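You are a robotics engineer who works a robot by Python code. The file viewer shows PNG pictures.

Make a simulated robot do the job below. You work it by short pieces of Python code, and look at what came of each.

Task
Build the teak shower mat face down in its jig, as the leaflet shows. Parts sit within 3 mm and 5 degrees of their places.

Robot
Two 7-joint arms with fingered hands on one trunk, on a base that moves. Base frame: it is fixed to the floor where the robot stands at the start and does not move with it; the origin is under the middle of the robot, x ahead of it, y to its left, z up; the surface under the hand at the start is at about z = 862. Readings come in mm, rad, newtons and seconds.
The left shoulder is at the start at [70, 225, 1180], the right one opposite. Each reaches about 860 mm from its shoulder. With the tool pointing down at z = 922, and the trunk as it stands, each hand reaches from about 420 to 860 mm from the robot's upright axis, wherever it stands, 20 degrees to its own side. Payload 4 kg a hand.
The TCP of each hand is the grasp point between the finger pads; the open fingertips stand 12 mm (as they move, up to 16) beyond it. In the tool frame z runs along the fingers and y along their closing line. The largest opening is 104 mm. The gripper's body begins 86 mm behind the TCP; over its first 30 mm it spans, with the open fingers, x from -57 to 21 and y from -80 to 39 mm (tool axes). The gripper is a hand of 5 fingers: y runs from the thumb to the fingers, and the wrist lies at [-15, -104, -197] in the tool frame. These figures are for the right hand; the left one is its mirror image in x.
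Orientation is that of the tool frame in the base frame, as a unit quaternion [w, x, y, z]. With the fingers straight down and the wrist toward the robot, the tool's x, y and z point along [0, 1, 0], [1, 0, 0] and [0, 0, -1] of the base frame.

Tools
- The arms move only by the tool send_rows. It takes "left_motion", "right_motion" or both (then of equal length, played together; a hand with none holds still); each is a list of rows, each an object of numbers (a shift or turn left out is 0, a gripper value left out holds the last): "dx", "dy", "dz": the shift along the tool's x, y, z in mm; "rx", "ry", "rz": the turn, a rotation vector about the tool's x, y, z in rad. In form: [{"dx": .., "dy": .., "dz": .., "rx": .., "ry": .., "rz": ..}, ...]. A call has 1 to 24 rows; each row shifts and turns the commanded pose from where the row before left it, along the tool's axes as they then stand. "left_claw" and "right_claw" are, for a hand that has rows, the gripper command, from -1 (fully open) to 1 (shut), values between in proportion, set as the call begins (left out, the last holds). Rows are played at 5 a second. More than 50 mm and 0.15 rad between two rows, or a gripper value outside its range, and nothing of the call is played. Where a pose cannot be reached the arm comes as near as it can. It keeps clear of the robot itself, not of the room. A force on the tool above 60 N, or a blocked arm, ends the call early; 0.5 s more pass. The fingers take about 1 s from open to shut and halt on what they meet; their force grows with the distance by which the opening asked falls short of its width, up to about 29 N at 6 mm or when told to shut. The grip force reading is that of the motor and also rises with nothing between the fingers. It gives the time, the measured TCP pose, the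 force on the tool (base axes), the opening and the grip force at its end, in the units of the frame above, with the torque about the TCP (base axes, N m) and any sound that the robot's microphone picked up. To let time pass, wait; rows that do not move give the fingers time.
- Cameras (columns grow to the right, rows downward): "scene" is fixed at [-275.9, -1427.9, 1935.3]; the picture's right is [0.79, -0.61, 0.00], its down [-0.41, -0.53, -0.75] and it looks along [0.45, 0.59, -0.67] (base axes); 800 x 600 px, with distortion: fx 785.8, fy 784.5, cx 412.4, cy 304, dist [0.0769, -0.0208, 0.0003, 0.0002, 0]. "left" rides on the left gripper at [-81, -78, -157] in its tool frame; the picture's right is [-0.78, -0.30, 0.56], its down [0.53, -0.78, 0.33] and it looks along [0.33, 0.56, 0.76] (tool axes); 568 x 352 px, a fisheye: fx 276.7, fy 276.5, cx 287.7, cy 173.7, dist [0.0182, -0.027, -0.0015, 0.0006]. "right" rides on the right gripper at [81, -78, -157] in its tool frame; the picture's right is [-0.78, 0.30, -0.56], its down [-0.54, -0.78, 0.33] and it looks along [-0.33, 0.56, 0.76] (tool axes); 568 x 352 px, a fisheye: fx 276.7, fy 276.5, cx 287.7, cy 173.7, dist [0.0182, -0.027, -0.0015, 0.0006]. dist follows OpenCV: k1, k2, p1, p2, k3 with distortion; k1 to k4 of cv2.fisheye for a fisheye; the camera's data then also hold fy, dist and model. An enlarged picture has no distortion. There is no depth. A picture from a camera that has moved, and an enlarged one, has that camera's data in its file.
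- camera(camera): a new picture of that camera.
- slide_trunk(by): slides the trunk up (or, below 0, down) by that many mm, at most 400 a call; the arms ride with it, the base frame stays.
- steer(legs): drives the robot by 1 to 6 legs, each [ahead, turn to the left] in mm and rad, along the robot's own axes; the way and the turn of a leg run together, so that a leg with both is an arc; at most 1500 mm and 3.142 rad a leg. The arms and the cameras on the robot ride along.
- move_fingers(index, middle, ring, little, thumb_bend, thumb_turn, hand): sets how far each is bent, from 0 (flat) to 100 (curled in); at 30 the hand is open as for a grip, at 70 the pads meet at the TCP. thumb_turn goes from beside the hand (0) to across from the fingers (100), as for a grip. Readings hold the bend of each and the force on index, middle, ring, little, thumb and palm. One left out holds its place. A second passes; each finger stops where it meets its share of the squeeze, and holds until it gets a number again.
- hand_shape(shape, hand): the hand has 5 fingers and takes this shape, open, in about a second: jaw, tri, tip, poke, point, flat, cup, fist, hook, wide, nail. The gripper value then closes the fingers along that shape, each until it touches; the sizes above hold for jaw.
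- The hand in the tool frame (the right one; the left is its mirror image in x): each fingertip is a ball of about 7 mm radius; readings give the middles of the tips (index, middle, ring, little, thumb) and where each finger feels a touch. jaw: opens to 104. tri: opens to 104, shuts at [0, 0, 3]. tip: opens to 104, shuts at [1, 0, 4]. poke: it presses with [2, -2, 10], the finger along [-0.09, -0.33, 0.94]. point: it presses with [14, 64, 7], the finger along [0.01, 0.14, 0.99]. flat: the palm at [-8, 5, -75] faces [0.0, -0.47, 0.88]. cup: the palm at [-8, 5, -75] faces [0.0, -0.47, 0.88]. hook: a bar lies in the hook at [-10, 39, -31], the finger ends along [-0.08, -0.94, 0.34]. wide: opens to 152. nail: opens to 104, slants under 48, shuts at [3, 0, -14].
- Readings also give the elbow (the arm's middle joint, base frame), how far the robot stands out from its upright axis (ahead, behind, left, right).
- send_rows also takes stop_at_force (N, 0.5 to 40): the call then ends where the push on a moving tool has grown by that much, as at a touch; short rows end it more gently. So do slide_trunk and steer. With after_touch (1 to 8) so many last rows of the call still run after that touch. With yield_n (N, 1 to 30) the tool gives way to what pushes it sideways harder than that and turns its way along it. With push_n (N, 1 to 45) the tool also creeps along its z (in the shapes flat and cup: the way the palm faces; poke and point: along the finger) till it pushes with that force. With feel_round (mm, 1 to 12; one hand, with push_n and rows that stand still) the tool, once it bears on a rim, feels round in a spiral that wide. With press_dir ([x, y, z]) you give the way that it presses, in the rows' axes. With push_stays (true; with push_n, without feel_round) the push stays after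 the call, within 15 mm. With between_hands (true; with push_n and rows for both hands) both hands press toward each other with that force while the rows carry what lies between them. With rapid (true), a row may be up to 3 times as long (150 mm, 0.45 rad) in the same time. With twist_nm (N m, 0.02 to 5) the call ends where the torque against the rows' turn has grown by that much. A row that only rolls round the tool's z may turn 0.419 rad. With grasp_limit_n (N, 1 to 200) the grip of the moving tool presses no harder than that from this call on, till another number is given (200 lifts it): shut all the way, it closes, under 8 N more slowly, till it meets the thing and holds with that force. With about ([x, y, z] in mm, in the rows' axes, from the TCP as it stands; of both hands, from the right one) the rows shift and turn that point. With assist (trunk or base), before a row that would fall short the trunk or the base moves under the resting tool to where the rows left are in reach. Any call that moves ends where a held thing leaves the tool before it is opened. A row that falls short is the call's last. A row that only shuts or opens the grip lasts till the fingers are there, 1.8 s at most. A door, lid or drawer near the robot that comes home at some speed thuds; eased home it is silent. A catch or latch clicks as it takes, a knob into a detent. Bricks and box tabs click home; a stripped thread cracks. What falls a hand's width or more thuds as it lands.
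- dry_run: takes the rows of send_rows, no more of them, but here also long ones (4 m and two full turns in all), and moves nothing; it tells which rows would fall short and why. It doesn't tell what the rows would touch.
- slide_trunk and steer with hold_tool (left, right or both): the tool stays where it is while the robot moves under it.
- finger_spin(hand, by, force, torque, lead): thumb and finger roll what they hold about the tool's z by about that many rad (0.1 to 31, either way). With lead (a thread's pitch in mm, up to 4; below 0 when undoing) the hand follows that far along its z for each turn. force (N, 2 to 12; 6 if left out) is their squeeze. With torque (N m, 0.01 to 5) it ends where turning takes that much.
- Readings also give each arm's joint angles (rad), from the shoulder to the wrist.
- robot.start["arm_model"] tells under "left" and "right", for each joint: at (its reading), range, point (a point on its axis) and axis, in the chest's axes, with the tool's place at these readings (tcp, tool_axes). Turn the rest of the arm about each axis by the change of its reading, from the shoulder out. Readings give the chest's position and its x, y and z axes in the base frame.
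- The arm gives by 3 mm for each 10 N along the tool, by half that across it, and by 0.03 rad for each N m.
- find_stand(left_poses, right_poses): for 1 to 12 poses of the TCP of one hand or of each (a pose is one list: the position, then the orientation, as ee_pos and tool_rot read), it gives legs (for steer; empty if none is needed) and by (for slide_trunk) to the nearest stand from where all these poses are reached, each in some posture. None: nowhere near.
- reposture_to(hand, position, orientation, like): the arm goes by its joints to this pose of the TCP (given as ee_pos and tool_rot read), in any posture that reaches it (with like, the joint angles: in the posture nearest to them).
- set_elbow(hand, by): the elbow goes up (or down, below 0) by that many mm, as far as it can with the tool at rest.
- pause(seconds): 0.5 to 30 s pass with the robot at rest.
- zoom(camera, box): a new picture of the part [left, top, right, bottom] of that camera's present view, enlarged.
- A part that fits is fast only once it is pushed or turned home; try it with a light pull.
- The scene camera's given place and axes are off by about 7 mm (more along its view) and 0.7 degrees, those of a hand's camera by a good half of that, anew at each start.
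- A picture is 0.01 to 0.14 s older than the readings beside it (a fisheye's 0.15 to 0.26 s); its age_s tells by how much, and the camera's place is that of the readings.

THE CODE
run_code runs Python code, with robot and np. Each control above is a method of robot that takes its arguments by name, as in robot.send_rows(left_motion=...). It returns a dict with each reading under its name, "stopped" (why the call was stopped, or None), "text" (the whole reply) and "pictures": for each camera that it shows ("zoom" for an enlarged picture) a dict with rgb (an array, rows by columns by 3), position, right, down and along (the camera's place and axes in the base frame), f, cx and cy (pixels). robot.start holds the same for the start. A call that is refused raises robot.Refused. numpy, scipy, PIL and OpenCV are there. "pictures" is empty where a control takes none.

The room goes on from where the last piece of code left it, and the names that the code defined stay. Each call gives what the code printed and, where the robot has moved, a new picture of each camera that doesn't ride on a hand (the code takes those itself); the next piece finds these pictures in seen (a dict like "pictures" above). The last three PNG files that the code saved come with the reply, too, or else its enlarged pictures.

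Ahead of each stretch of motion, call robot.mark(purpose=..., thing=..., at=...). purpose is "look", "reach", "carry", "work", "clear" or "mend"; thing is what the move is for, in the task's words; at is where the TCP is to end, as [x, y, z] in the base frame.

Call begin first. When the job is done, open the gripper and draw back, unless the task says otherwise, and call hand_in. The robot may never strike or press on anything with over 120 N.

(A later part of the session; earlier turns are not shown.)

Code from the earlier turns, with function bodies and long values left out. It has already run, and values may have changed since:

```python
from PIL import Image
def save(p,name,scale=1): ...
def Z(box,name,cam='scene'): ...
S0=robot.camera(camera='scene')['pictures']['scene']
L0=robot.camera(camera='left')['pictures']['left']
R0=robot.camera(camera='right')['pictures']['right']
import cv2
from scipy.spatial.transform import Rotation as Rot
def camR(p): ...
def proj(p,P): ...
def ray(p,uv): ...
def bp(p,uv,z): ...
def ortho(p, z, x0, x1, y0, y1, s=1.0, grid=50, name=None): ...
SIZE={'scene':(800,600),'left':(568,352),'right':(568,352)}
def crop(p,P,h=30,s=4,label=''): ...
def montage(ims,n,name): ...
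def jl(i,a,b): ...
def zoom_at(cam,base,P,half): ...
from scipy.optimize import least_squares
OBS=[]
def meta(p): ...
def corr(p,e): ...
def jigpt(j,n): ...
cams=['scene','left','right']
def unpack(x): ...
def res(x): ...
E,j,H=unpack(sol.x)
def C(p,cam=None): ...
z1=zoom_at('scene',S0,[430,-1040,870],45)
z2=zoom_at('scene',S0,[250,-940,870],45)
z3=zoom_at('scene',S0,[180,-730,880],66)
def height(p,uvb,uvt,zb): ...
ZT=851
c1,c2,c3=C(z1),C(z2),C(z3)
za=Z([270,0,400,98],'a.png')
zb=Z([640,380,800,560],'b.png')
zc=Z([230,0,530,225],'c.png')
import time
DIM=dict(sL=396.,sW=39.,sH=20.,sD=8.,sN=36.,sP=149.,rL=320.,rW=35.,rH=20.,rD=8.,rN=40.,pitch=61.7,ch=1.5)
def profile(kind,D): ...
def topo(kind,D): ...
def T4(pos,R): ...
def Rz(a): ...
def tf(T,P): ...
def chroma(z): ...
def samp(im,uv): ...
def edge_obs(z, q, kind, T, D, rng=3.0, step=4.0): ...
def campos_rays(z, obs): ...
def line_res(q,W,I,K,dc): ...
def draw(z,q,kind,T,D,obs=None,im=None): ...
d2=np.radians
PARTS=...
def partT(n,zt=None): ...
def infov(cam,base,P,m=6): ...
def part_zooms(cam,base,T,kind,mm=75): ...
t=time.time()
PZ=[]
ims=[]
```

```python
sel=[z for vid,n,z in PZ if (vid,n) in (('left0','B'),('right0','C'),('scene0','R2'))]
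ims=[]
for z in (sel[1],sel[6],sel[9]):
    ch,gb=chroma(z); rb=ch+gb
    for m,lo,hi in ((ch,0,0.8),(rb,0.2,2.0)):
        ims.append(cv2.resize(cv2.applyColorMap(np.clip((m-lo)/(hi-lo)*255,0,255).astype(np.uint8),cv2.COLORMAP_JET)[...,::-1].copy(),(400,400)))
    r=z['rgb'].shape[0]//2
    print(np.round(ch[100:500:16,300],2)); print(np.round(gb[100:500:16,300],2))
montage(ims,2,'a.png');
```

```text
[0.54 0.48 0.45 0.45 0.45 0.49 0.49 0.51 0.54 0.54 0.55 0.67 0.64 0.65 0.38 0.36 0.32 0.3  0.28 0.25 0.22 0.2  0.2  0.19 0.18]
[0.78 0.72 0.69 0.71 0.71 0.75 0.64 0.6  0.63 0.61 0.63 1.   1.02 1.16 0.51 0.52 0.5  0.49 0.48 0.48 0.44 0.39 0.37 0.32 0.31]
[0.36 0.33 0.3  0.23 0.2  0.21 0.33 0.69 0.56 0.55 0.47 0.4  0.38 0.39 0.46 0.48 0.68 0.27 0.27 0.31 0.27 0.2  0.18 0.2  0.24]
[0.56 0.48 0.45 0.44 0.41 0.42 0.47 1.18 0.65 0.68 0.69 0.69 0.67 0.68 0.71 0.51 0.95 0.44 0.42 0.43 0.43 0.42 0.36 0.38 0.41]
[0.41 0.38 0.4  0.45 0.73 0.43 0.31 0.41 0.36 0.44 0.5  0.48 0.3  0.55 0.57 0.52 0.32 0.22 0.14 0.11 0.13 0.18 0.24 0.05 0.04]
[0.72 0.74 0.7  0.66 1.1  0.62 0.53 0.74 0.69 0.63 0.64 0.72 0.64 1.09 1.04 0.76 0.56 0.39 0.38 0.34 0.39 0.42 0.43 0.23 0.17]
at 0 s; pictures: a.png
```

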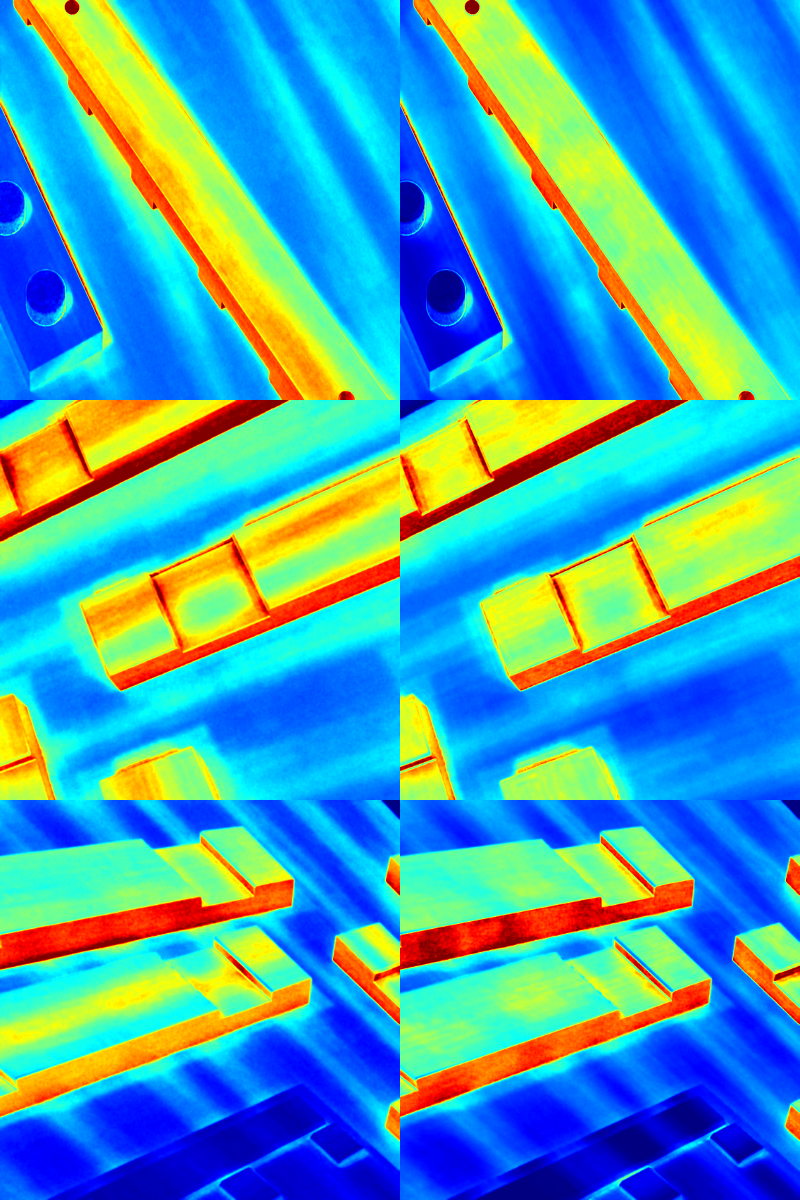

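```python
def chroma(z):
    if 'ff' not in z:
        im=cv2.GaussianBlur(z['rgb'].astype(np.float32),(0,0),0.8)+2
        z['ff']=np.log(im[...,0]/im[...,2])+0.45*np.log(im[...,1]); z['gb']=np.log(im[...,0]/im[...,2])
    return z['ff'],z['gb']
def edge_obs(z,q,kind,T,D,rng=3.0,step=8.0):
    V,ed,faces=topo(kind,D); W=tf(T,V); uvV=proj(q,W); h,w=z['rgb'].shape[:2]
    ch,gb=chroma(z); o=np.asarray(q['position']); out=[]
    front=((W-o)@camR(q)[2])
    mask=np.zeros((h,w),np.uint8)
    if front.min()>15:
        for f in faces: cv2.fillPoly(mask,[np.round(np.clip(uvV[f],-1e5,1e5)*8).astype(np.int32)],1,shift=3)
    for i,k,n1,n2 in ed:
        A,B=W[i],W[k]; Ln=np.linalg.norm(B-A)
        if Ln<4: continue
        v=o-(A+B)/2; s1=v@(T[:3,:3]@n1); s2=v@(T[:3,:3]@n2)
        if s1*s2>=0: continue
        m=max(1,int((Ln-2)/step)); ts=(np.arange(m)+0.5)/m; ts=(1+ts*(Ln-2))/Ln
        P=A+ts[:,None]*(B-A); e=(B-A)/Ln; hw=min(step,Ln-2)*0.4
        nn=np.cross(e,v); nn/=np.linalg.norm(nn)
        if nn@(T[:3,:3]@(n1+n2))<0: nn=-nn
        ds=np.arange(-rng-1.5,rng+1.51,0.15)
        for a in range(m):
            Q=P[a]+ds[None,:,None]*nn+np.linspace(-hw,hw,7)[:,None,None]*e; uv=proj(q,Q)
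            if uv[...,0].min()<2 or uv[...,0].max()>w-3 or uv[...,1].min()<2 or uv[...,1].max()>h-3: continue
            if np.linalg.norm(uv[3,0]-uv[3,-1])/(ds[-1]-ds[0])<1.5: continue
            uo=np.round(proj(q,P[a]+0.9*nn)).astype(int)
            if mask[uo[1],uo[0]]: continue
            c=samp(ch,uv).mean(0); s=samp(gb,uv).mean(0)
            g=np.convolve(c,np.r_[-np.ones(5),0,np.ones(5)]/5,'same'); g[:10]=0; g[-10:]=0
            b=g.argmax()
            if g[b]<0.16 or b<=10 or b>=len(c)-11: continue
            if s[b-9:b-3].mean()<0.8 or s[b+4:b+10].mean()<0.3: continue
            wv=np.clip(g[b-3:b+4]-0.6*g[b],0,None); dd=(wv*ds[b-3:b+4]).sum()/wv.sum()
            out.append((i,k,proj(q,P[a]+dd*nn)))
    return out
# ---- general bundle fit
PAR={}; PRI={}
def addp(n,v,mu=None,sg=None):
    PAR[n]=np.atleast_1d(np.array(v,float))
    if sg is not None: PRI[n]=(np.atleast_1d(np.array(v if mu is None else mu,float)),np.atleast_1d(np.array(sg,float)))
for c in cams:
    s=1 if c=='scene' else 0.6
    addp('E'+c,E[c],np.zeros(6),np.r_[[5*s]*3,[0.009*s]*3])
addp('jig',j); addp('ZT',850.,850.,10)
for n,v in PARTS.items(): addp('P'+n,v[1:],None,[10,10,0.1])
for k in ('sL','sW','sH','sD','sN','sP','rL','rW','rH','rD','rN'): addp(k,DIM[k],None,1.5)
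addp('bias',0.,0.,0.3)
def getD(P): D=dict(DIM); D.update({k:P[k][0] for k in DIM if k in P}); D['pitch']=P['jig'][4]; return D
def getT(P,n): x,y,a=P['P'+n]; return T4([x,y,P['ZT'][0]],Rz(a))
def viewcam(P,p,cam,vid):
    e=P['E'+cam]
    if 'V'+vid in P: e=e+P['V'+vid]
    return corr(p,e)
def namedpt(P,n,D):
    if n[0]=='J': return jigpt(P['jig'],n)
    r={'H1a':('R1',1),'H1b':('R1',-1),'H2a':('R2',1),'H2b':('R2',-1)}[n]
    return tf(getT(P,r[0]),[0,r[1]*2*D['pitch'],D['rH']])
EO=[]
def collect(rng,only=None):
    global EO
    D=getD(PAR); EO=[]; grp={}
    for vid,n,z in PZ:
        q=viewcam(PAR,z,z['cam'],vid); ob=edge_obs(z,q,PARTS[n][0],getT(PAR,n),D,rng)
        if ob:
            g=grp.setdefault((vid,n),[z['cam'],meta0(z),[],[],[]]); g[2]+=[o[0] for o in ob]; g[3]+=[o[1] for o in ob]; g[4].append(campos_rays(z,ob))
    for (vid,n),g in grp.items(): EO.append((vid,n,g[0],g[1],np.array(g[2]),np.array(g[3]),np.concatenate(g[4])))
def meta0(z): return {k:z[k] for k in ('position','right','down','along')}
def solve(free=None,verbose=True):
    keys=[k for k in PAR if free is None or k in free]; sz=[len(PAR[k]) for k in keys]; off=np.r_[0,np.cumsum(sz)]
    pts=[(cam,vid,meta0(p),n,ray(p,uv)[0]@camR(p).T) for cam,vid,p,n,uv in OBS]
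    def un(x):
        P=dict(PAR); P.update({k:x[off[i]:off[i+1]] for i,k in enumerate(keys)}); return P
    def rs(x,parts=False):
        P=un(x); D=getD(P); Vs={k:profile(k,D)[0] for k in('slat','rail')}; r=[]; qc={}
        def cq(vid,cam,m):
            if vid not in qc: qc[vid]=viewcam(P,m,cam,vid)
            return qc[vid]
        for vid,n,cam,m,I,K,dc in EO:
            e=line_res(cq(vid,cam,m),tf(getT(P,n),Vs[PARTS[n][0]]),I,K,dc)
            r.append(e if parts else np.sign(e)*np.sqrt(np.log1p((e/0.3)**2))*0.4)
        for cam,vid,m,n,dc in pts:
            q=cq(vid,cam,m); e=np.cross(namedpt(P,n,D)-q['position'],dc@camR(q)); r.append(e if parts else e/0.2)
        if parts: return r
        for k,(mu,sg) in PRI.items(): r.append((P[k]-mu)/sg)
        return np.concatenate(r)
    x0=np.concatenate([PAR[k] for k in keys])
    s=least_squares(rs,x0,x_scale='jac',max_nfev=25); PAR.update(un(s.x))
    sd=np.sqrt(np.abs(np.diag(np.linalg.pinv(s.jac.T@s.jac))))
    for c in cams: E[c]=PAR['E'+c]
    if verbose:
        for i,k in enumerate(keys): print(k,PAR[k],'+-',sd[off[i]:off[i+1]])
        r=rs(s.x,True); print(' '.join(f'{o[0]}/{o[1]}:{len(e)}:{np.median(np.abs(e)):.2f}' for o,e in zip(EO,r)))
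        print('pts max',np.round([np.linalg.norm(e) for e in r[len(EO):]],1))
t=time.time()
collect(3.5); solve(verbose=False); collect(1.5); solve(); print(time.time()-t)
```

```text
Escene [ 1.382 -0.987  2.803  0.006 -0.007  0.007] +- [3.411 2.1   3.245 0.    0.002 0.002]
Eleft [ 2.346 -5.782 -0.893  0.004 -0.009  0.002] +- [1.859 1.888 1.902 0.002 0.001 0.002]
Eright [-3.738  1.54  -2.285 -0.002  0.006 -0.004] +- [1.815 1.77  1.842 0.001 0.001 0.002]
jig [ 385.832 -388.907   -0.168  866.895   61.635  186.989] +- [1.731 1.728 0.003 2.195 0.133 0.407]
ZT [849.789] +- [2.219]
PA [ 800.051 -314.628   -0.169] +- [2.01  2.092 0.003]
PB [ 694.415 -339.813   -0.168] +- [1.897 1.951 0.003]
PC [ 469.554 -101.392   -1.739] +- [1.928 1.889 0.003]
PD [534.697 -43.693  -1.769] +- [2.016 1.974 0.003]
PE [ 483.271 -876.291   -0.155] +- [2.097 2.026 0.003]
PM [ 605.496 -394.531   -0.166] +- [1.82  1.853 0.003]
PR1 [623.166  43.004  -1.723] +- [2.167 2.129 0.003]
PR2 [ 273.413 -821.111   -0.027] +- [1.998 1.931 0.003]
sL [397.83] +- [0.855]
sW [39.814] +- [0.152]
sH [18.998] +- [0.173]
sD [7.185] +- [0.13]
sN [37.252] +- [0.313]
sP [149.191] +- [0.369]
rL [317.777] +- [0.726]
rW [36.109] +- [0.168]
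rH [20.529] +- [0.173]
rD [6.145] +- [0.19]
rN [40.833] +- [0.42]
bias [0.] +- [0.3]
scene0/A:287:0.07 scene0/B:269:0.07 scene0/E:202:0.11 scene0/M:150:0.16 scene0/R1:95:0.11 scene0/R2:136:0.15 scene0/C:106:0.13 scene0/D:85:0.08 left0/A:152:0.23 left0/B:125:0.15 left0/C:104:0.14 left0/D:91:0.07 left0/M:133:0.43 left0/R1:88:0.16 right0/A:104:0.08 right0/B:180:0.11 right0/C:111:0.07 right0/D:86:0.13 right0/M:91:0.28
pts max [0.8 0.2 0.2 0.3 0.2 0.1 0.2 0.2 0.2 0.1 0.3 0.1 0.  0.2 0.2 0.2 0.  0.1 0.2 0.1 0.1 0.  0.2 0.  0.2 0.1 0.2 0.3 0.1 0.2 0.2]
35.81447887420654
at 0 s; pictures: none, as the robot has not moved
```

```python
def JT():
    j=PAR['jig']; return T4([j[0],j[1],j[3]-5],Rz(j[2]))
def toJ(P): return tf(np.linalg.inv(JT()),P)
print('table corners',toJ(bp(C(zc),[(503,340),(600,425)],850)),toJ(bp(C(zb),[(617,262)],850)))
for n in PARTS: print(n,toJ(getT(PAR,n)[:3,3]),np.degrees(PAR['P'+n][2]-PAR['jig'][2]))
cS=corr(S0,E['scene'])
print('near edge',toJ(bp(cS,[(300,400),(186,188),(410,598)],850)))
print('leg foot',toJ(bp(cS,[(259,418)],0)))
# finger joints of the left hand in its tool frame
def quatR(q): return Rot.from_quat([q[1],q[2],q[3],q[0]]).as_matrix()
TL=T4(robot.start['left_ee_pos'],quatR(robot.start['left_tool_rot']))
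cz=C(za)
for nm,uv,xx in (('tip',(542,411),-6),('dip',(541,380),-14),('pip',(520,322),-15),('mcp',(472,210),-12),('ttip',(249,494),0),('tip_',(272,440),-9),('tmcp',(285,335),-3)):
    Ti=np.linalg.inv(TL); o=tf(Ti,cz['position']); d=Ti[:3,:3]@ray(cz,uv)[0]; print(nm,o+d*(xx-o[0])/d[0])
def toolR(psi,lean=0):
    y=np.array([np.cos(psi),np.sin(psi),0]); z=np.array([0,0,-1.]); return np.c_[np.cross(y,z),y,z]@Rot.from_rotvec([-lean,0,0]).as_matrix()
def Rq(R): q=Rot.from_matrix(R).as_quat(); return [float(q[3]),float(q[0]),float(q[1]),float(q[2])]
def pose7(T): return [float(v) for v in T[:3,3]]+Rq(T[:3,:3])
GA=T4(tf(getT(PAR,'A'),[0,-30,14]),toolR(PAR['PA'][2]))
print(robot.find_stand(right_poses=[pose7(GA)])['text'])
Z([200,300,320,440],'a.png');
```

```text
Traceback (most recent call last):
  File "code16", line 5, in <module>
    print('table corners',toJ(bp(C(zc),[(503,340),(600,425)],850)),toJ(bp(C(zb),[(617,262)],850)))
                                 ~^^^^
  File "code10", line 15, in C
    def C(p,cam=None): return corr(p,E[cam or p['cam']])
                                              ~^^^^^^^
KeyError: 'cam'
at 0 s; pictures: none, as the robot has not moved
```

```python
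def C(p,cam=None): return corr(p,E[cam or p.get('cam','scene')])
print('table corners',toJ(bp(C(zc),[(503,340),(600,425)],850)),toJ(bp(C(zb),[(617,262)],850)))
for n in PARTS: print(n,toJ(getT(PAR,n)[:3,3]),np.degrees(PAR['P'+n][2]-PAR['jig'][2]))
cS=corr(S0,E['scene'])
print('near edge',toJ(bp(cS,[(300,400),(186,188),(410,598)],850)))
print('leg foot',toJ(bp(cS,[(259,418)],0)))
def quatR(q): return Rot.from_quat([q[1],q[2],q[3],q[0]]).as_matrix()
TL=T4(robot.start['left_ee_pos'],quatR(robot.start['left_tool_rot']))
cz=C(za)
for nm,uv,xx in (('tip',(542,411),-6),('dip',(541,380),-14),('pip',(520,322),-15),('mcp',(472,210),-12),('ttip',(249,494),0),('tip_',(272,440),-9),('tmcp',(285,335),-3)):
    Ti=np.linalg.inv(TL); o=tf(Ti,cz['position']); d=Ti[:3,:3]@ray(cz,uv)[0]; print(nm,o+d*(xx-o[0])/d[0])
def toolR(psi,lean=0):
    y=np.array([np.cos(psi),np.sin(psi),0]); z=np.array([0,0,-1.]); return np.c_[np.cross(y,z),y,z]@Rot.from_rotvec([-lean,0,0]).as_matrix()
def Rq(R): q=Rot.from_matrix(R).as_quat(); return [float(q[3]),float(q[0]),float(q[1]),float(q[2])]
def pose7(T): return [float(v) for v in T[:3,3]]+Rq(T[:3,:3])
GA=T4(tf(getT(PAR,'A'),[0,-30,14]),toolR(PAR['PA'][2]))
print(robot.find_stand(right_poses=[pose7(GA)])['text'])
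Z([0,0,400,600],'a.png');
```

```text
table corners [[442.982 547.721 -11.895]
 [449.695 362.107 -11.895]] [ 443.204 -692.306  -11.895]
A [396.004 142.395 -12.106] -0.0499424421883792
B [296.055  99.927 -12.106] 0.013619277469640331
C [ 34.542 297.457 -12.106] -90.04335026791776
D [ 89.138 365.224 -12.106] -91.72630835146052
E [ 177.447 -464.274  -12.106] 0.7443489730843449
M [217.52   31.131 -12.106] 0.08084770236709818
R1 [161.89  465.475 -12.106] -89.10538683898514
R2 [ -38.678 -444.907  -12.106] 8.088365000384295
near edge [[-208.042 -212.605  -11.895]
 [-198.713  547.293  -11.895]
 [-206.133 -635.879  -11.895]]
leg foot [-138.867  499.156 -861.895]
tip [-6.    60.296  7.82 ]
dip [-14.     55.073  -8.059]
pip [-15.     46.757 -31.616]
mcp [-12.     31.444 -73.805]
ttip [  0.    -55.73    7.244]
tip_ [ -9.    -50.388 -14.19 ]
tmcp [ -3.    -38.794 -45.72 ]
legs: [[0.0, -0.785], [106.1, 0.0], [0.0, 1.047]]
by: 0.0
at 0 s; pictures: scene, a.png
```

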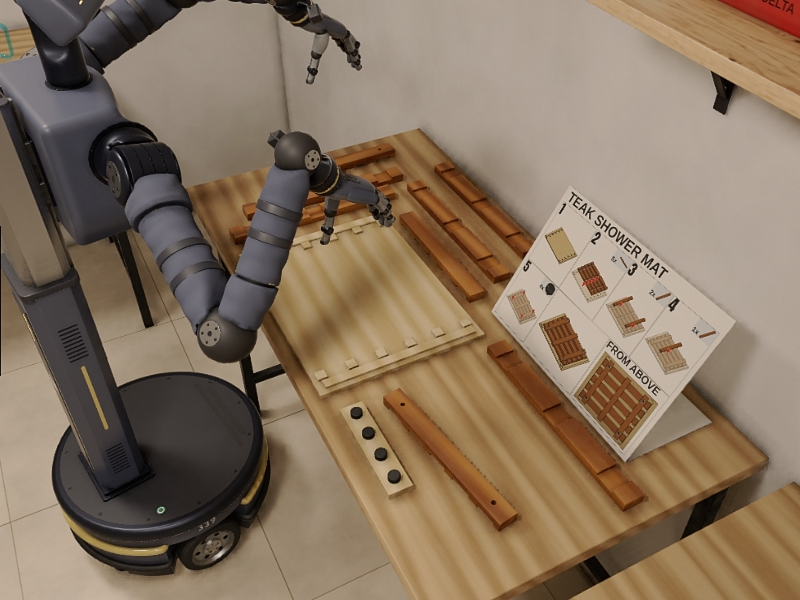

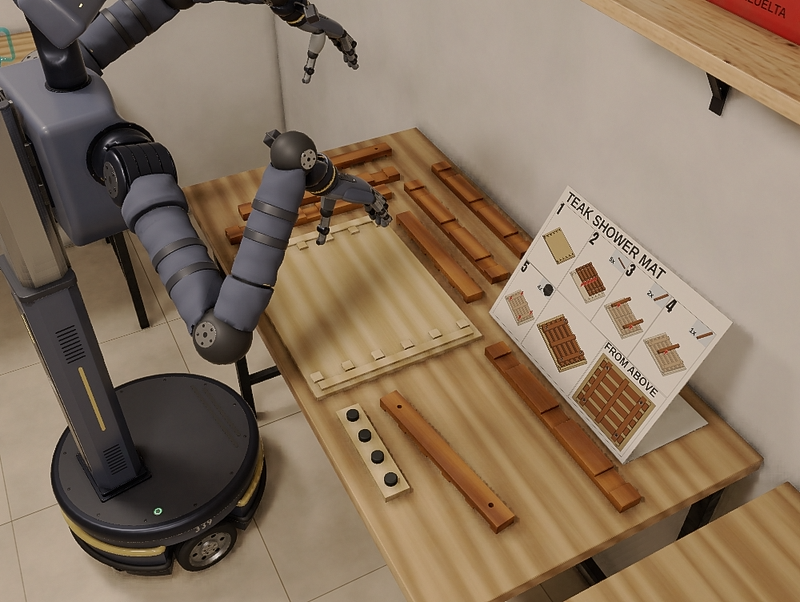

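```python
for nm,uv,xx in (('mpip',(538,272),3),('mdip',(548,350),4)):
    Ti=np.linalg.inv(TL); o=tf(Ti,cz['position']); d=Ti[:3,:3]@ray(cz,uv)[0]; print(nm,o+d*(xx-o[0])/d[0])
zd=Z([680,50,780,125],'a.png'); ze=Z([528,74,568,114],'b.png','right'); zf=Z([560,510,740,600],'c.png')
```

```text
mpip [  3.     66.838 -37.62 ]
mdip [ 4.    70.42  -8.055]
at 0 s; pictures: a.png, b.png, c.png
```

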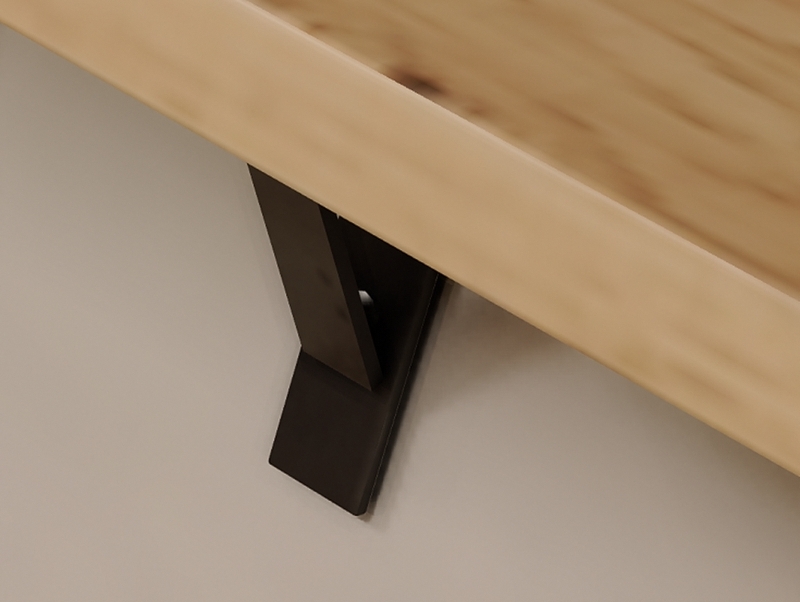

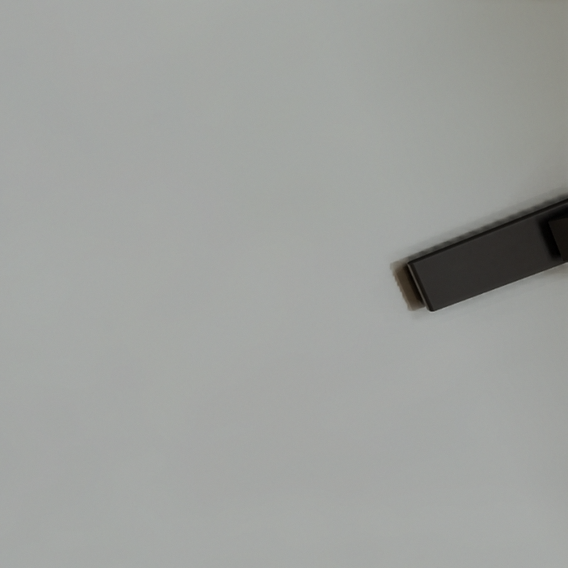

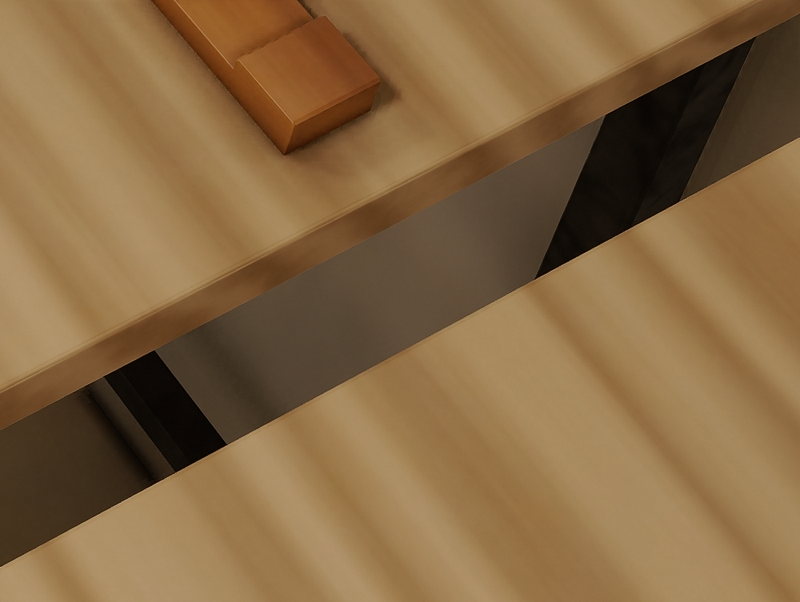

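```python
def tri(lst):
    A=np.zeros((3,3));b=np.zeros(3)
    for q,uv in lst:
        d=ray(q,uv)[0]; M=np.eye(3)-np.outer(d,d); A+=M; b+=M@np.asarray(q['position'])
    P=np.linalg.solve(A,b); return P,[round(float(np.linalg.norm(np.cross(P-q['position'],ray(q,uv)[0]))),1) for q,uv in lst]
for u1,u2 in (((268,462),(411,263)),((359,517),(431,311))):
    P,e=tri([(C(zd),u1),(C(ze,'right'),u2)]); print(toJ(P),e)
AM=robot.start['arm_model']
def fk(hand,q):
    m=AM[hand]; T=np.eye(4); pts=[]
    for i in range(7):
        ax=np.array(m['axis'][i]); ax/=np.linalg.norm(ax); p=np.array(m['point'][i]); pts.append(tf(T,p))
        R=Rot.from_rotvec(ax*(q[i]-m['at'][i])).as_matrix(); T=T@T4(p-R@p,R)
    return T@T4(m['tcp'],np.array(m['tool_axes']).T),np.array(pts)
print(fk('right',AM['right']['at']))
# nominal camera mounts in the tool frame, from the start readings
MOUNT={}
for h,p in (('left',L0),('right',R0)):
    Tt=T4(robot.start[h+'_ee_pos'],quatR(robot.start[h+'_tool_rot'])); Tc=T4(p['position'],camR(p).T)
    MOUNT[h]=np.linalg.inv(Tt)@Tc; print(MOUNT[h])
r=robot.find_stand(right_poses=[pose7(GA)]); print(r.keys())
```

```text
[ 446.372 -375.928  485.155] [0.2, 0.2]
[ 446.792 -399.645  485.021] [0.3, 0.3]
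(array([[  -0.   ,    1.   ,   -0.   ,  346.2  ],
       [   1.   ,    0.   ,    0.001, -450.1  ],
       [   0.001,   -0.   ,   -1.   ,  -98.6  ],
       [   0.   ,    0.   ,    0.   ,    1.   ]]), array([[  69.8, -154.8,    0.1],
       [  69.8, -224.8,    0.1],
       [  59.6, -312.3,  -45. ],
       [  49.4, -524.4, -138. ],
       [ 115.8, -518.2,  -61.9],
       [ 241.8, -465.2,   98.6],
       [ 274.9, -465.2,   54.7]]))
[[  -0.776    0.534    0.334  -80.3  ]
 [  -0.296   -0.778    0.555  -77.9  ]
 [   0.556    0.332    0.762 -156.7  ]
 [   0.       0.       0.       1.   ]]
[[  -0.775   -0.536   -0.334   83.122]
 [   0.296   -0.776    0.557  -76.222]
 [  -0.558    0.333    0.76  -157.075]
 [   0.       0.       0.       1.   ]]
dict_keys(['stopped', 'text', 'legs', 'by', 'pictures'])
at 0 s; pictures: scene
```

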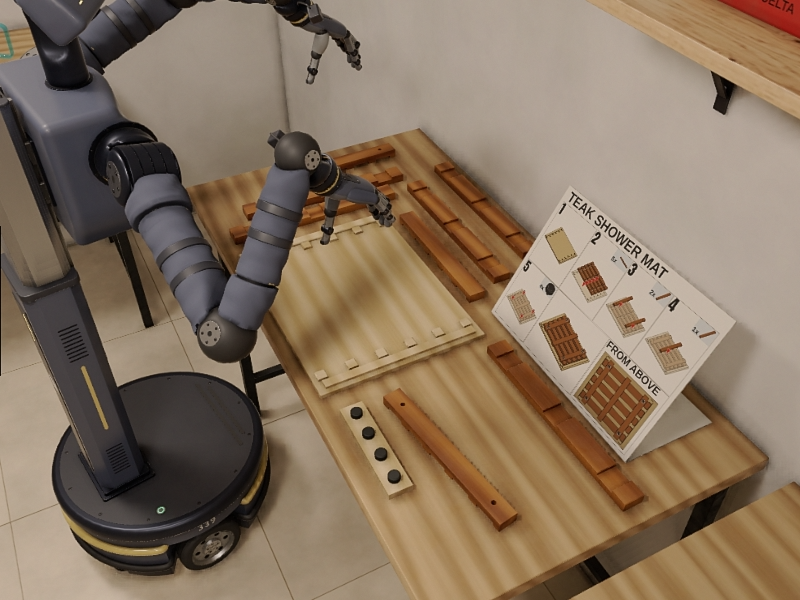

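```python
from scipy.spatial.transform import Slerp
LAST=dict(robot.start); LOG=[]
def measT(h,r=None):
    r=r or LAST; return T4(r[h+'_ee_pos'],quatR(r[h+'_tool_rot']))
CMD={h:measT(h) for h in ('left','right')}
def dense(T0,wps,blend=40):
    Ts=[T0]+list(wps); P=np.array([T[:3,3] for T in Ts]); Rs=Rot.from_matrix([T[:3,:3] for T in Ts])
    seg=[max(np.linalg.norm(P[i+1]-P[i]),(Rs[i].inv()*Rs[i+1]).magnitude()*330,1e-3) for i in range(len(Ts)-1)]
    s=np.r_[0,np.cumsum(seg)]; u=np.linspace(0,s[-1],600)
    pos=np.stack([np.interp(u,s,P[:,k]) for k in range(3)],1)
    for i in range(1,len(Ts)-1):
        b=min(blend,seg[i-1]*0.5,seg[i]*0.5); m=(u>s[i]-b)&(u<s[i]+b); t=((u[m]-s[i]+b)/(2*b))[:,None]
        A=P[i]+(P[i-1]-P[i])*b/seg[i-1]; B=P[i]+(P[i+1]-P[i])*b/seg[i]
        pos[m]=(1-t)**2*A+2*t*(1-t)*P[i]+t**2*B
    return u,pos,Slerp(s,Rs)
def path(T0,wps,vmax=44,acc=14,blend=40,n=None,vend=None):
    u,pos,sl=dense(T0,wps,blend); L=u[-1]
    def prof(N): k=np.arange(N)+0.5; return np.minimum(np.minimum(k*acc,(N-k)*(vend or acc)),vmax)
    N=n or next(N for N in range(1,200) if prof(N).sum()>=L)
    w=prof(N); su=np.clip(np.cumsum(w)/w.sum()*L,0,L)
    return [T4([np.interp(x,u,pos[:,k]) for k in range(3)],sl(x).as_matrix()) for x in su]
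def to_rows(T0,Ts):
    rows=[]
    for T in Ts:
        d=np.linalg.inv(T0)@T; v=Rot.from_matrix(d[:3,:3]).as_rotvec()
        rows.append(dict(zip(('dx','dy','dz','rx','ry','rz'),[round(float(a),3) for a in d[:3,3]]+[round(float(a),5) for a in v]))); T0=T
    return rows
def show(r,hands):
    for h in hands:
        Tm=measT(h,r); d=Tm[:3,3]-CMD[h][:3,3]; dr=Rot.from_matrix(Tm[:3,:3]@CMD[h][:3,:3].T).as_rotvec()
        print(h,'t',r['t'],'pos',r[h+'_ee_pos'],'J',np.round(toJ(Tm[:3,3]),1),'off',np.round(d,1),np.round(dr,4),'F',r[h+'_contact_force'],'M',r[h+'_moment'],'open',r[h+'_opening'],'grip',r[h+'_gripper_force'],'ff',r.get(h+'_finger forces'))
    if r['stopped']: print('STOPPED:',r['stopped'])
    ex=[l for l in r['text'].split('\n') if not l.startswith(('left_','right_','t:','trunk travel','robot x','stands out','chest '))]
    if ex: print('  >>',ex)
def took(r):
    global LAST
    LAST=r; LOG.append({k:v for k,v in r.items() if k!='pictures'})
def play(Ts,claw=None,dry=False,**kw):
    # Ts: {hand: [poses]}
    a={h+'_motion':to_rows(CMD[h],T) for h,T in Ts.items()}
    if dry: print(robot.dry_run(**a)['text']); return
    for h,c in (claw or {}).items(): a[h+'_claw']=float(c)
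    r=robot.send_rows(**a,**kw); took(r)
    for h,T in Ts.items(): CMD[h]=T[-1].copy()
    show(r,Ts)
    if r['stopped']:
        for h in Ts: CMD[h]=measT(h)
    return r
def go(h,wps,opening=None,dry=False,pk={},**kw):
    Ts=path(CMD[h],wps,**pk); assert len(Ts)<=24,len(Ts)
    return play({h:Ts},None if opening is None else {h:1-opening/52},dry,**kw)
def up(T,dz): T=T.copy(); T[2,3]+=dz; return T
def mark(p,thing,T): robot.mark(purpose=p,thing=thing,at=[round(float(v),1) for v in T[:3,3]])
GB=T4(tf(getT(PAR,'B'),[0,-30,14.5]),toolR(PAR['PB'][2]))
go('right',[up(GB,110),up(GB,45)],dry=True)
mark('reach','slat',GB)
r=go('right',[up(GB,110),up(GB,45)],opening=58)
print(r['text'])
R1=robot.camera(camera='right')['pictures']['right']; save(R1,'a.png',2)
print(np.linalg.inv(measT('right'))@T4(R1['position'],camR(R1).T))
```

```text
every row is in reach
right fingertips at the last pose, as now bent (base frame): [[747.0, -372.0, 907.0], [745.0, -389.0, 906.0], [742.0, -406.0, 910.0], [738.0, -420.0, 929.0], [631.0, -359.0, 908.0]]
right t 3.1 pos [689.7, -369.3, 910.5] J [296.3  70.1  48.6] off [0.3 0.1 1.2] [0.    0.003 0.003] F [0.3, 0.3, 0.9] M [0.02, 0.0, 0.01] open 56.8 grip 0.1 ff [0.1, 0.0, 0.1, 0.0, 0.0, 0.1]
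  >> ["right joints allow a turn about the tool's z of: [0.175, 0.0]"]
t: 3.1
left_ee_pos: [553.5, -83.5, 1179.8]
left_tool_rot: [0.0, 0.707, 0.707, 0.0]
left_contact_force: [0.1, 0.6, 0.4]
left_moment: [-0.02, -0.01, 0.0]
left_opening: 104.0
left_gripper_force: 0.1
left_shape: jaw
left_bend: [30.0, 30.0, 30.0, 30.0, 30.0, 97.0]
left_finger forces: [0.0, 0.0, 0.0, 0.0, 0.1, 0.0]
left_fingertips: [[-6.3, 58.1, 2.9], [11.5, 58.8, 4.1], [27.3, 60.6, -0.3], [42.9, 57.0, -19.3], [0.6, -58.9, 2.7]]
left_joint angles: [1.944, 0.061, -1.435, 1.389, -1.861, 1.635, -1.84]
left_elbow: [376.7, 227.1, 1305.7]
right_ee_pos: [689.7, -369.3, 910.5]
right_tool_rot: [-0.001, 0.763, 0.647, -0.001]
right_contact_force: [0.3, 0.3, 0.9]
right_moment: [0.02, 0.0, 0.01]
right_opening: 56.8
right_gripper_force: 0.1
right_shape: jaw
right_bend: [48.0, 48.0, 47.0, 48.0, 49.0, 100.0]
right_finger forces: [0.1, 0.0, 0.1, 0.0, 0.0, 0.1]
right_fingertips: [[5.6, 36.2, 4.5], [-10.4, 35.8, 3.6], [-26.9, 36.7, -0.4], [-42.3, 37.3, -11.9], [0.0, -36.8, 2.9]]
right_joint angles: [-1.168, 2.496, 0.515, 1.274, 1.625, -0.438, 0.885]
right_elbow: [326.8, -415.5, 1270.0]
right joints allow a turn about the tool's z of: [0.175, 0.0]
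trunk travel left (down, up): [-675.0, 265.0]
robot x, y, heading: [1.8, -3.5, 0.002]
stands out: [756.0, 270.0, 308.0, 492.0]
chest position: [0.4, -0.1, 1183.0]
chest axes: [[1.0, 0.0, 0.0001], [0.0, 1.0, 0.0001], [-0.0001, -0.0001, 1.0]]
[[  -0.777   -0.534   -0.333   81.911]
 [   0.296   -0.777    0.555  -78.479]
 [  -0.555    0.333    0.762 -155.098]
 [   0.       0.       0.       1.   ]]
at 3 s; pictures: scene, a.png
```

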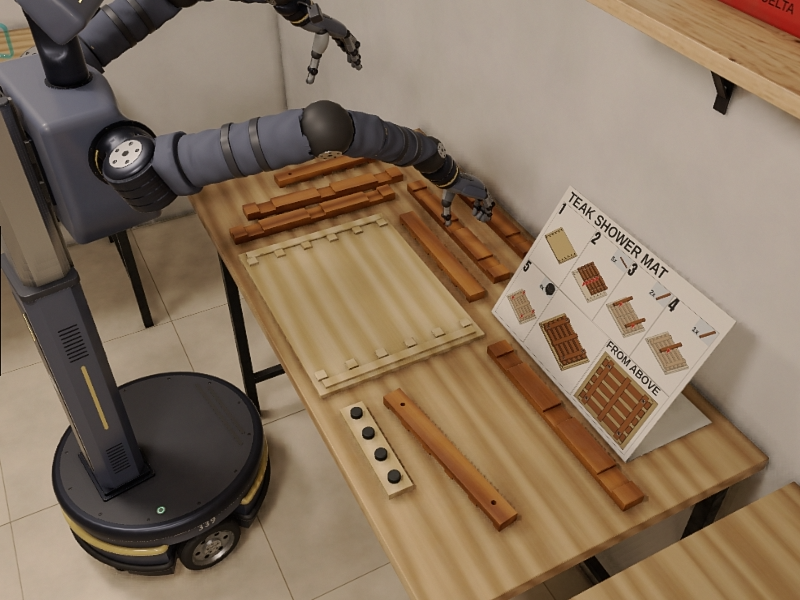

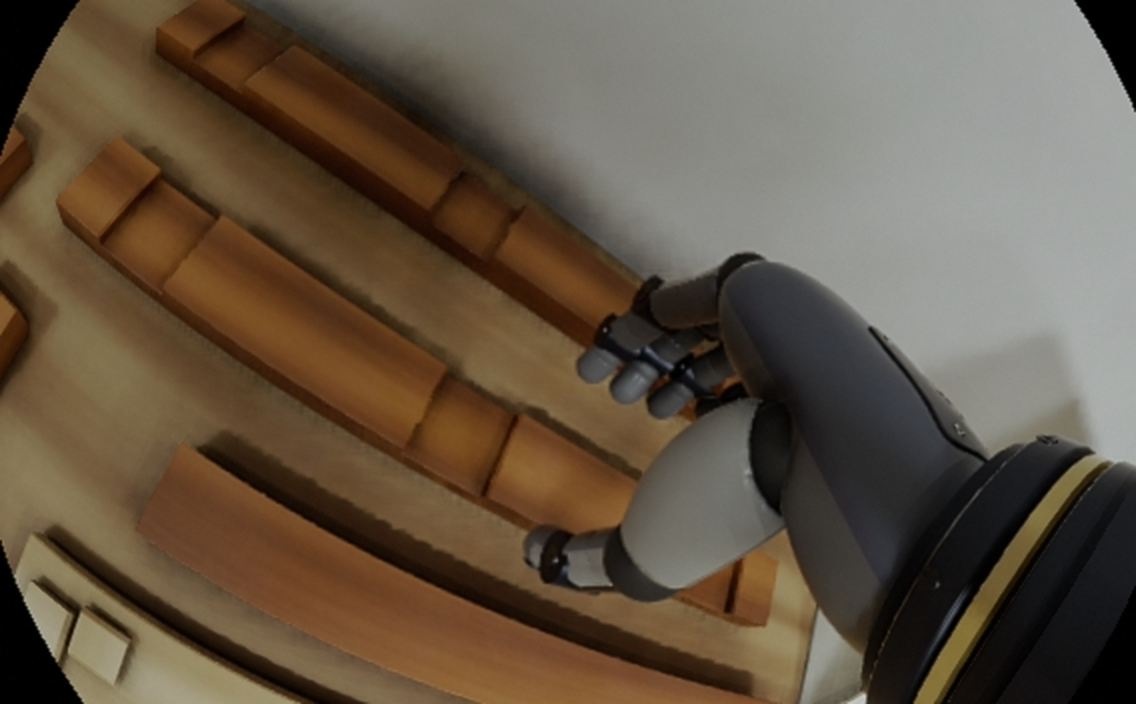

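```python
VIEWT={'left0':measT('left',robot.start),'right0':measT('right',robot.start),'right1':measT('right')}
VIEWP={'left0':L0,'right0':R0,'right1':R1}
for n in PARTS: PARTS[n][1:]=list(PAR['P'+n])
ZT=PAR['ZT'][0]
def addview(vid,cam,base,names):
    VIEWT[vid]=measT(cam); VIEWP[vid]=base
    for n in names:
        for z in part_zooms(cam,base,getT(PAR,n),PARTS[n][0]): PZ.append((vid,n,z))
    addV(vid)
def addV(vid):
    p=VIEWP[vid]; h='left' if vid.startswith('left') else 'right'
    pos=tf(VIEWT[vid],[81 if h=='right' else -81,-78,-157]); d=camR(p)@(pos-p['position'])
    addp('V'+vid,np.r_[d/2,0,0,0],None,[1,1,1,0.0012,0.0012,0.0012])
addV('left0');addV('right0')
addview('right1','right',R1,['A','B','M'])
collect(3.5); solve(verbose=False); collect(1.5); solve()
for vid,p in VIEWP.items():
    h=vid[:-1]; q=viewcam(PAR,p,h,vid); print(vid,tf(np.linalg.inv(VIEWT[vid]),q['position']))
GB=T4(tf(getT(PAR,'B'),[0,-30,14.5]),toolR(PAR['PB'][2]))
go('right',[GB],dry=True)
zz=zoom_at('scene',S0,measT('right')[:3,3]+[0,0,20],50); save(zz,'a.png')
z2=robot.zoom(camera='right',box=[270,110,400,240])['pictures']['zoom']; z2['cam']='right'; save(z2,'b.png')
```

```text
Escene [ 2.038 -0.093  1.522  0.005 -0.006  0.007] +- [3.094 2.07  2.995 0.    0.002 0.002]
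Eleft [ 2.189 -5.185 -0.517  0.004 -0.008  0.002] +- [1.954 1.957 1.988 0.002 0.002 0.002]
Eright [-3.179  0.895 -2.105 -0.003  0.006 -0.003] +- [1.904 1.832 1.928 0.002 0.001 0.002]
jig [ 385.769 -389.342   -0.168  866.23    61.698  187.173] +- [1.754 1.745 0.002 2.164 0.116 0.356]
ZT [849.113] +- [2.181]
PA [ 800.383 -314.854   -0.168] +- [1.924 1.958 0.002]
PB [ 694.696 -340.091   -0.168] +- [1.845 1.865 0.002]
PC [ 469.558 -101.488   -1.739] +- [1.939 1.889 0.002]
PD [534.749 -43.7    -1.768] +- [2.006 1.95  0.002]
PE [ 483.407 -877.147   -0.155] +- [1.953 1.898 0.002]
PM [ 605.643 -394.903   -0.166] +- [1.789 1.799 0.002]
PR1 [623.252  43.082  -1.723] +- [2.123 2.066 0.002]
PR2 [ 273.329 -821.984   -0.026] +- [1.904 1.866 0.002]
sL [398.248] +- [0.751]
sW [39.924] +- [0.141]
sH [18.951] +- [0.168]
sD [7.195] +- [0.128]
sN [37.344] +- [0.286]
sP [149.322] +- [0.33]
rL [318.074] +- [0.647]
rW [36.107] +- [0.161]
rH [20.56] +- [0.17]
rD [6.113] +- [0.2]
rN [40.865] +- [0.426]
bias [0.] +- [0.3]
Vleft0 [ 0.446 -0.774 -0.317  0.    -0.     0.   ] +- [0.967 0.968 0.968 0.001 0.001 0.001]
Vright0 [-0.351  1.179  0.124  0.001  0.    -0.001] +- [0.791 0.773 0.77  0.001 0.001 0.001]
Vright1 [ 1.49  -0.07  -0.91  -0.001 -0.     0.001] +- [0.804 0.774 0.781 0.001 0.001 0.001]
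scene0/A:284:0.08 scene0/B:269:0.08 scene0/E:202:0.11 scene0/M:138:0.15 scene0/R1:89:0.11 scene0/R2:129:0.15 scene0/C:106:0.13 scene0/D:85:0.08 left0/A:149:0.22 left0/B:125:0.15 left0/C:103:0.12 left0/D:90:0.09 left0/M:126:0.49 left0/R1:82:0.18 right0/A:104:0.10 right0/B:179:0.09 right0/C:111:0.07 right0/D:85:0.12 right0/M:86:0.28 right1/A:103:0.07 right1/B:106:0.13 right1/M:37:0.34
pts max [0.8 0.2 0.2 0.3 0.2 0.1 0.2 0.2 0.2 0.1 0.3 0.1 0.  0.2 0.2 0.2 0.  0.2 0.2 0.1 0.1 0.  0.2 0.  0.1 0.1 0.2 0.3 0.1 0.2 0.2]
left0 [ -85.807  -74.508 -157.847]
right0 [  85.41   -79.98  -155.918]
right1 [  83.787  -81.295 -156.183]
right hand would fall short: row 2, 3, 4 (row 2: joint 1, 2 at its end (1 is at the shoulder); short by 7.0 mm and 0.0 rad; another posture of the arm reaches the last pose; with assist the robot looks for a place from which the rows are in reach)
right fingertips at the last pose, as now bent (base frame): [[726.0, -369.0, 860.0], [723.0, -386.0, 860.0], [721.0, -402.0, 864.0], [720.0, -417.0, 876.0], [653.0, -363.0, 861.0]]
at 3 s; pictures: scene, a.png, b.png
```

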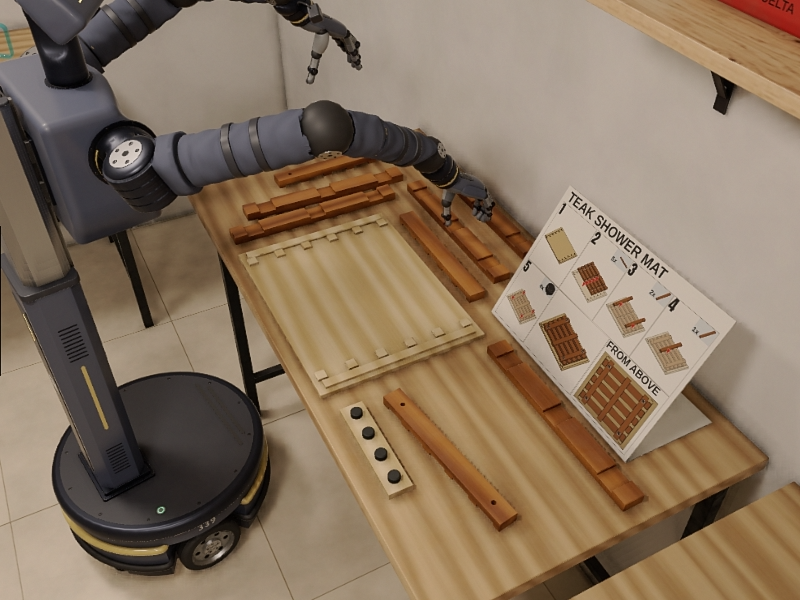

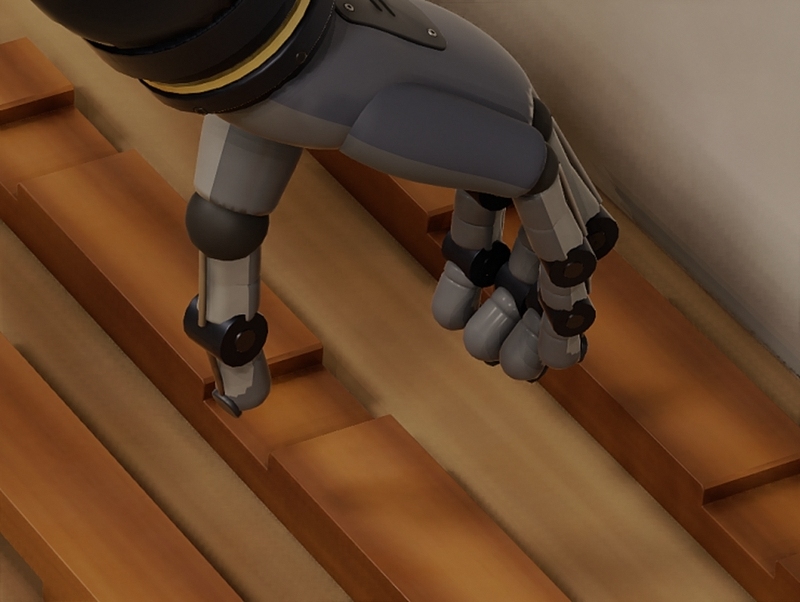

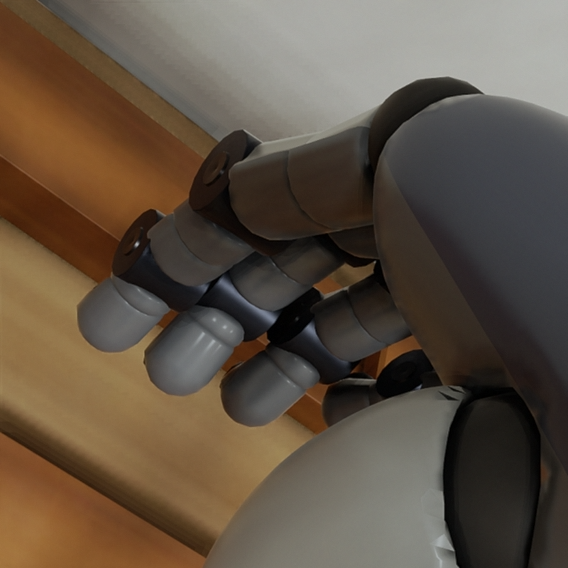

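```python
Tt=measT('right'); tips=tf(Tt,np.array(LAST['right_fingertips']))
ims=[]
for z,q in ((zz,C(zz)),(z2,viewcam(PAR,z2,'right','right1'))):
    im=z['rgb'].copy(); uv=proj(q,tips)
    for (u,v),P in zip(uv,tips):
        d=(P-q['position'])@camR(q)[2]; cv2.circle(im,(int(u),int(v)),int(7*q['f']/d),(0,255,255),1); cv2.circle(im,(int(u),int(v)),2,(0,255,255),-1)
    print(uv); ims.append(im)
Image.fromarray(ims[0]).save('a.png');Image.fromarray(ims[1]).save('b.png')
def chestT(r=None,dz=0):
    r=r or LAST; return T4(np.array(r['chest position'])+[0,0,dz],np.array(r['chest axes']).T)
print(np.linalg.inv(Tt)@chestT()@fk('right',LAST['right_joint angles'])[0])
def ik(hand,T,q0,Tc=None,w=0.0):
    Tc=chestT() if Tc is None else Tc; G=np.linalg.inv(Tc)@T; lo,hi=np.array(AM[hand]['range']).T
    def f(q):
        F,_=fk(hand,q); return np.r_[F[:3,3]-G[:3,3],300*Rot.from_matrix(F[:3,:3]@G[:3,:3].T).as_rotvec(),0.3*(q-q0)]
    s=least_squares(f,np.clip(q0,lo+0.021,hi-0.021),bounds=(lo+0.02,hi-0.02))
    return s.x,np.linalg.norm(s.fun[:6]),tf(Tc,fk(hand,s.x)[1][3])
GA=T4(tf(getT(PAR,'A'),[-5,-30,14.5]),toolR(PAR['PA'][2],d2(5)))
def slotT(k): return JT()@T4([k*PAR['jig'][4],0,0],np.eye(3))
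S2=T4(tf(slotT(2),[0,-30,14.5]),toolR(PAR['jig'][2]))
for nm,T in (('A',GA),('B',GB),('S2',S2)):
    for q0 in ([1.5,0.5,-1.5,1.0,-2.5,-0.5,0.9],[1.5,0.5,-1.0,1.0,2.5,-0.5,0.9],[1.0,0.5,0,1.0,2.0,-1.2,0.9],LAST['right_joint angles']):
        print(nm,*ik('right',T,np.array(q0),chestT(dz=-46)))
```

```text
[[456.301 297.553]
 [485.26  325.046]
 [520.345 343.436]
 [554.965 337.977]
 [240.981 373.585]]
[[115.316 303.672]
 [180.698 347.069]
 [257.272 380.443]
 [355.669 401.958]
 [ 18.403 690.93 ]]
[[ 1.    -0.001  0.002 -0.125]
 [ 0.001  1.     0.001 -0.585]
 [-0.002 -0.001  1.    -0.509]
 [ 0.     0.     0.     1.   ]]
A [ 1.487  0.519 -1.748  0.7   -1.805  0.703 -2.605] 0.005123544508989997 [ 365.098 -371.542 1109.049]
A [ 1.534  0.509 -1.89   0.7    1.445 -0.659  0.549] 0.0005656727202093832 [ 367.134 -369.101 1120.02 ]
A [ 1.218  0.461 -0.911  0.7    0.754 -0.928  0.358] 0.0006693692676813523 [ 358.444 -357.454 1044.355]
A [-1.132  2.546  0.484  1.257  1.432 -0.334  1.121] 78.18900352636655 [ 329.574 -402.371 1239.423]
B [ 1.77   0.808 -2.176  1.272 -1.799  0.671 -2.286] 0.0033715942784817957 [ 307.547 -452.03  1173.589]
B [ 1.501  0.878 -1.701  1.272  1.146 -0.863  0.762] 0.0010107970823932143 [ 295.553 -466.017 1118.876]
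B [ 0.971  0.743 -0.751  1.272  0.747 -1.198  0.484] 0.0005049838205014501 [ 286.66  -438.151 1007.004]
B [-1.132  2.546  0.41   1.284  1.693 -0.372  0.897] 2.2134510803226317 [ 329.167 -403.48  1238.519]
S2 [ 1.531  1.495 -1.734  1.941 -2.115  0.89  -2.314] 0.0022346563098940343 [ 114.773 -552.372 1132.229]
S2 [ 1.171  1.494 -1.354  1.942  1.02  -0.915  0.808] 0.0013108768017729804 [ 113.105 -552.361 1123.764]
S2 [ 0.229  1.356 -0.284  1.942  0.968 -1.075  0.684] 0.0013425712567771905 [ 106.189 -546.042 1067.646]
S2 [-0.84   1.702  0.572  1.942  1.043 -0.806  0.894] 0.0010226258451239809 [ 121.465 -550.587 1160.49 ]
at 3 s; pictures: a.png, b.png
```

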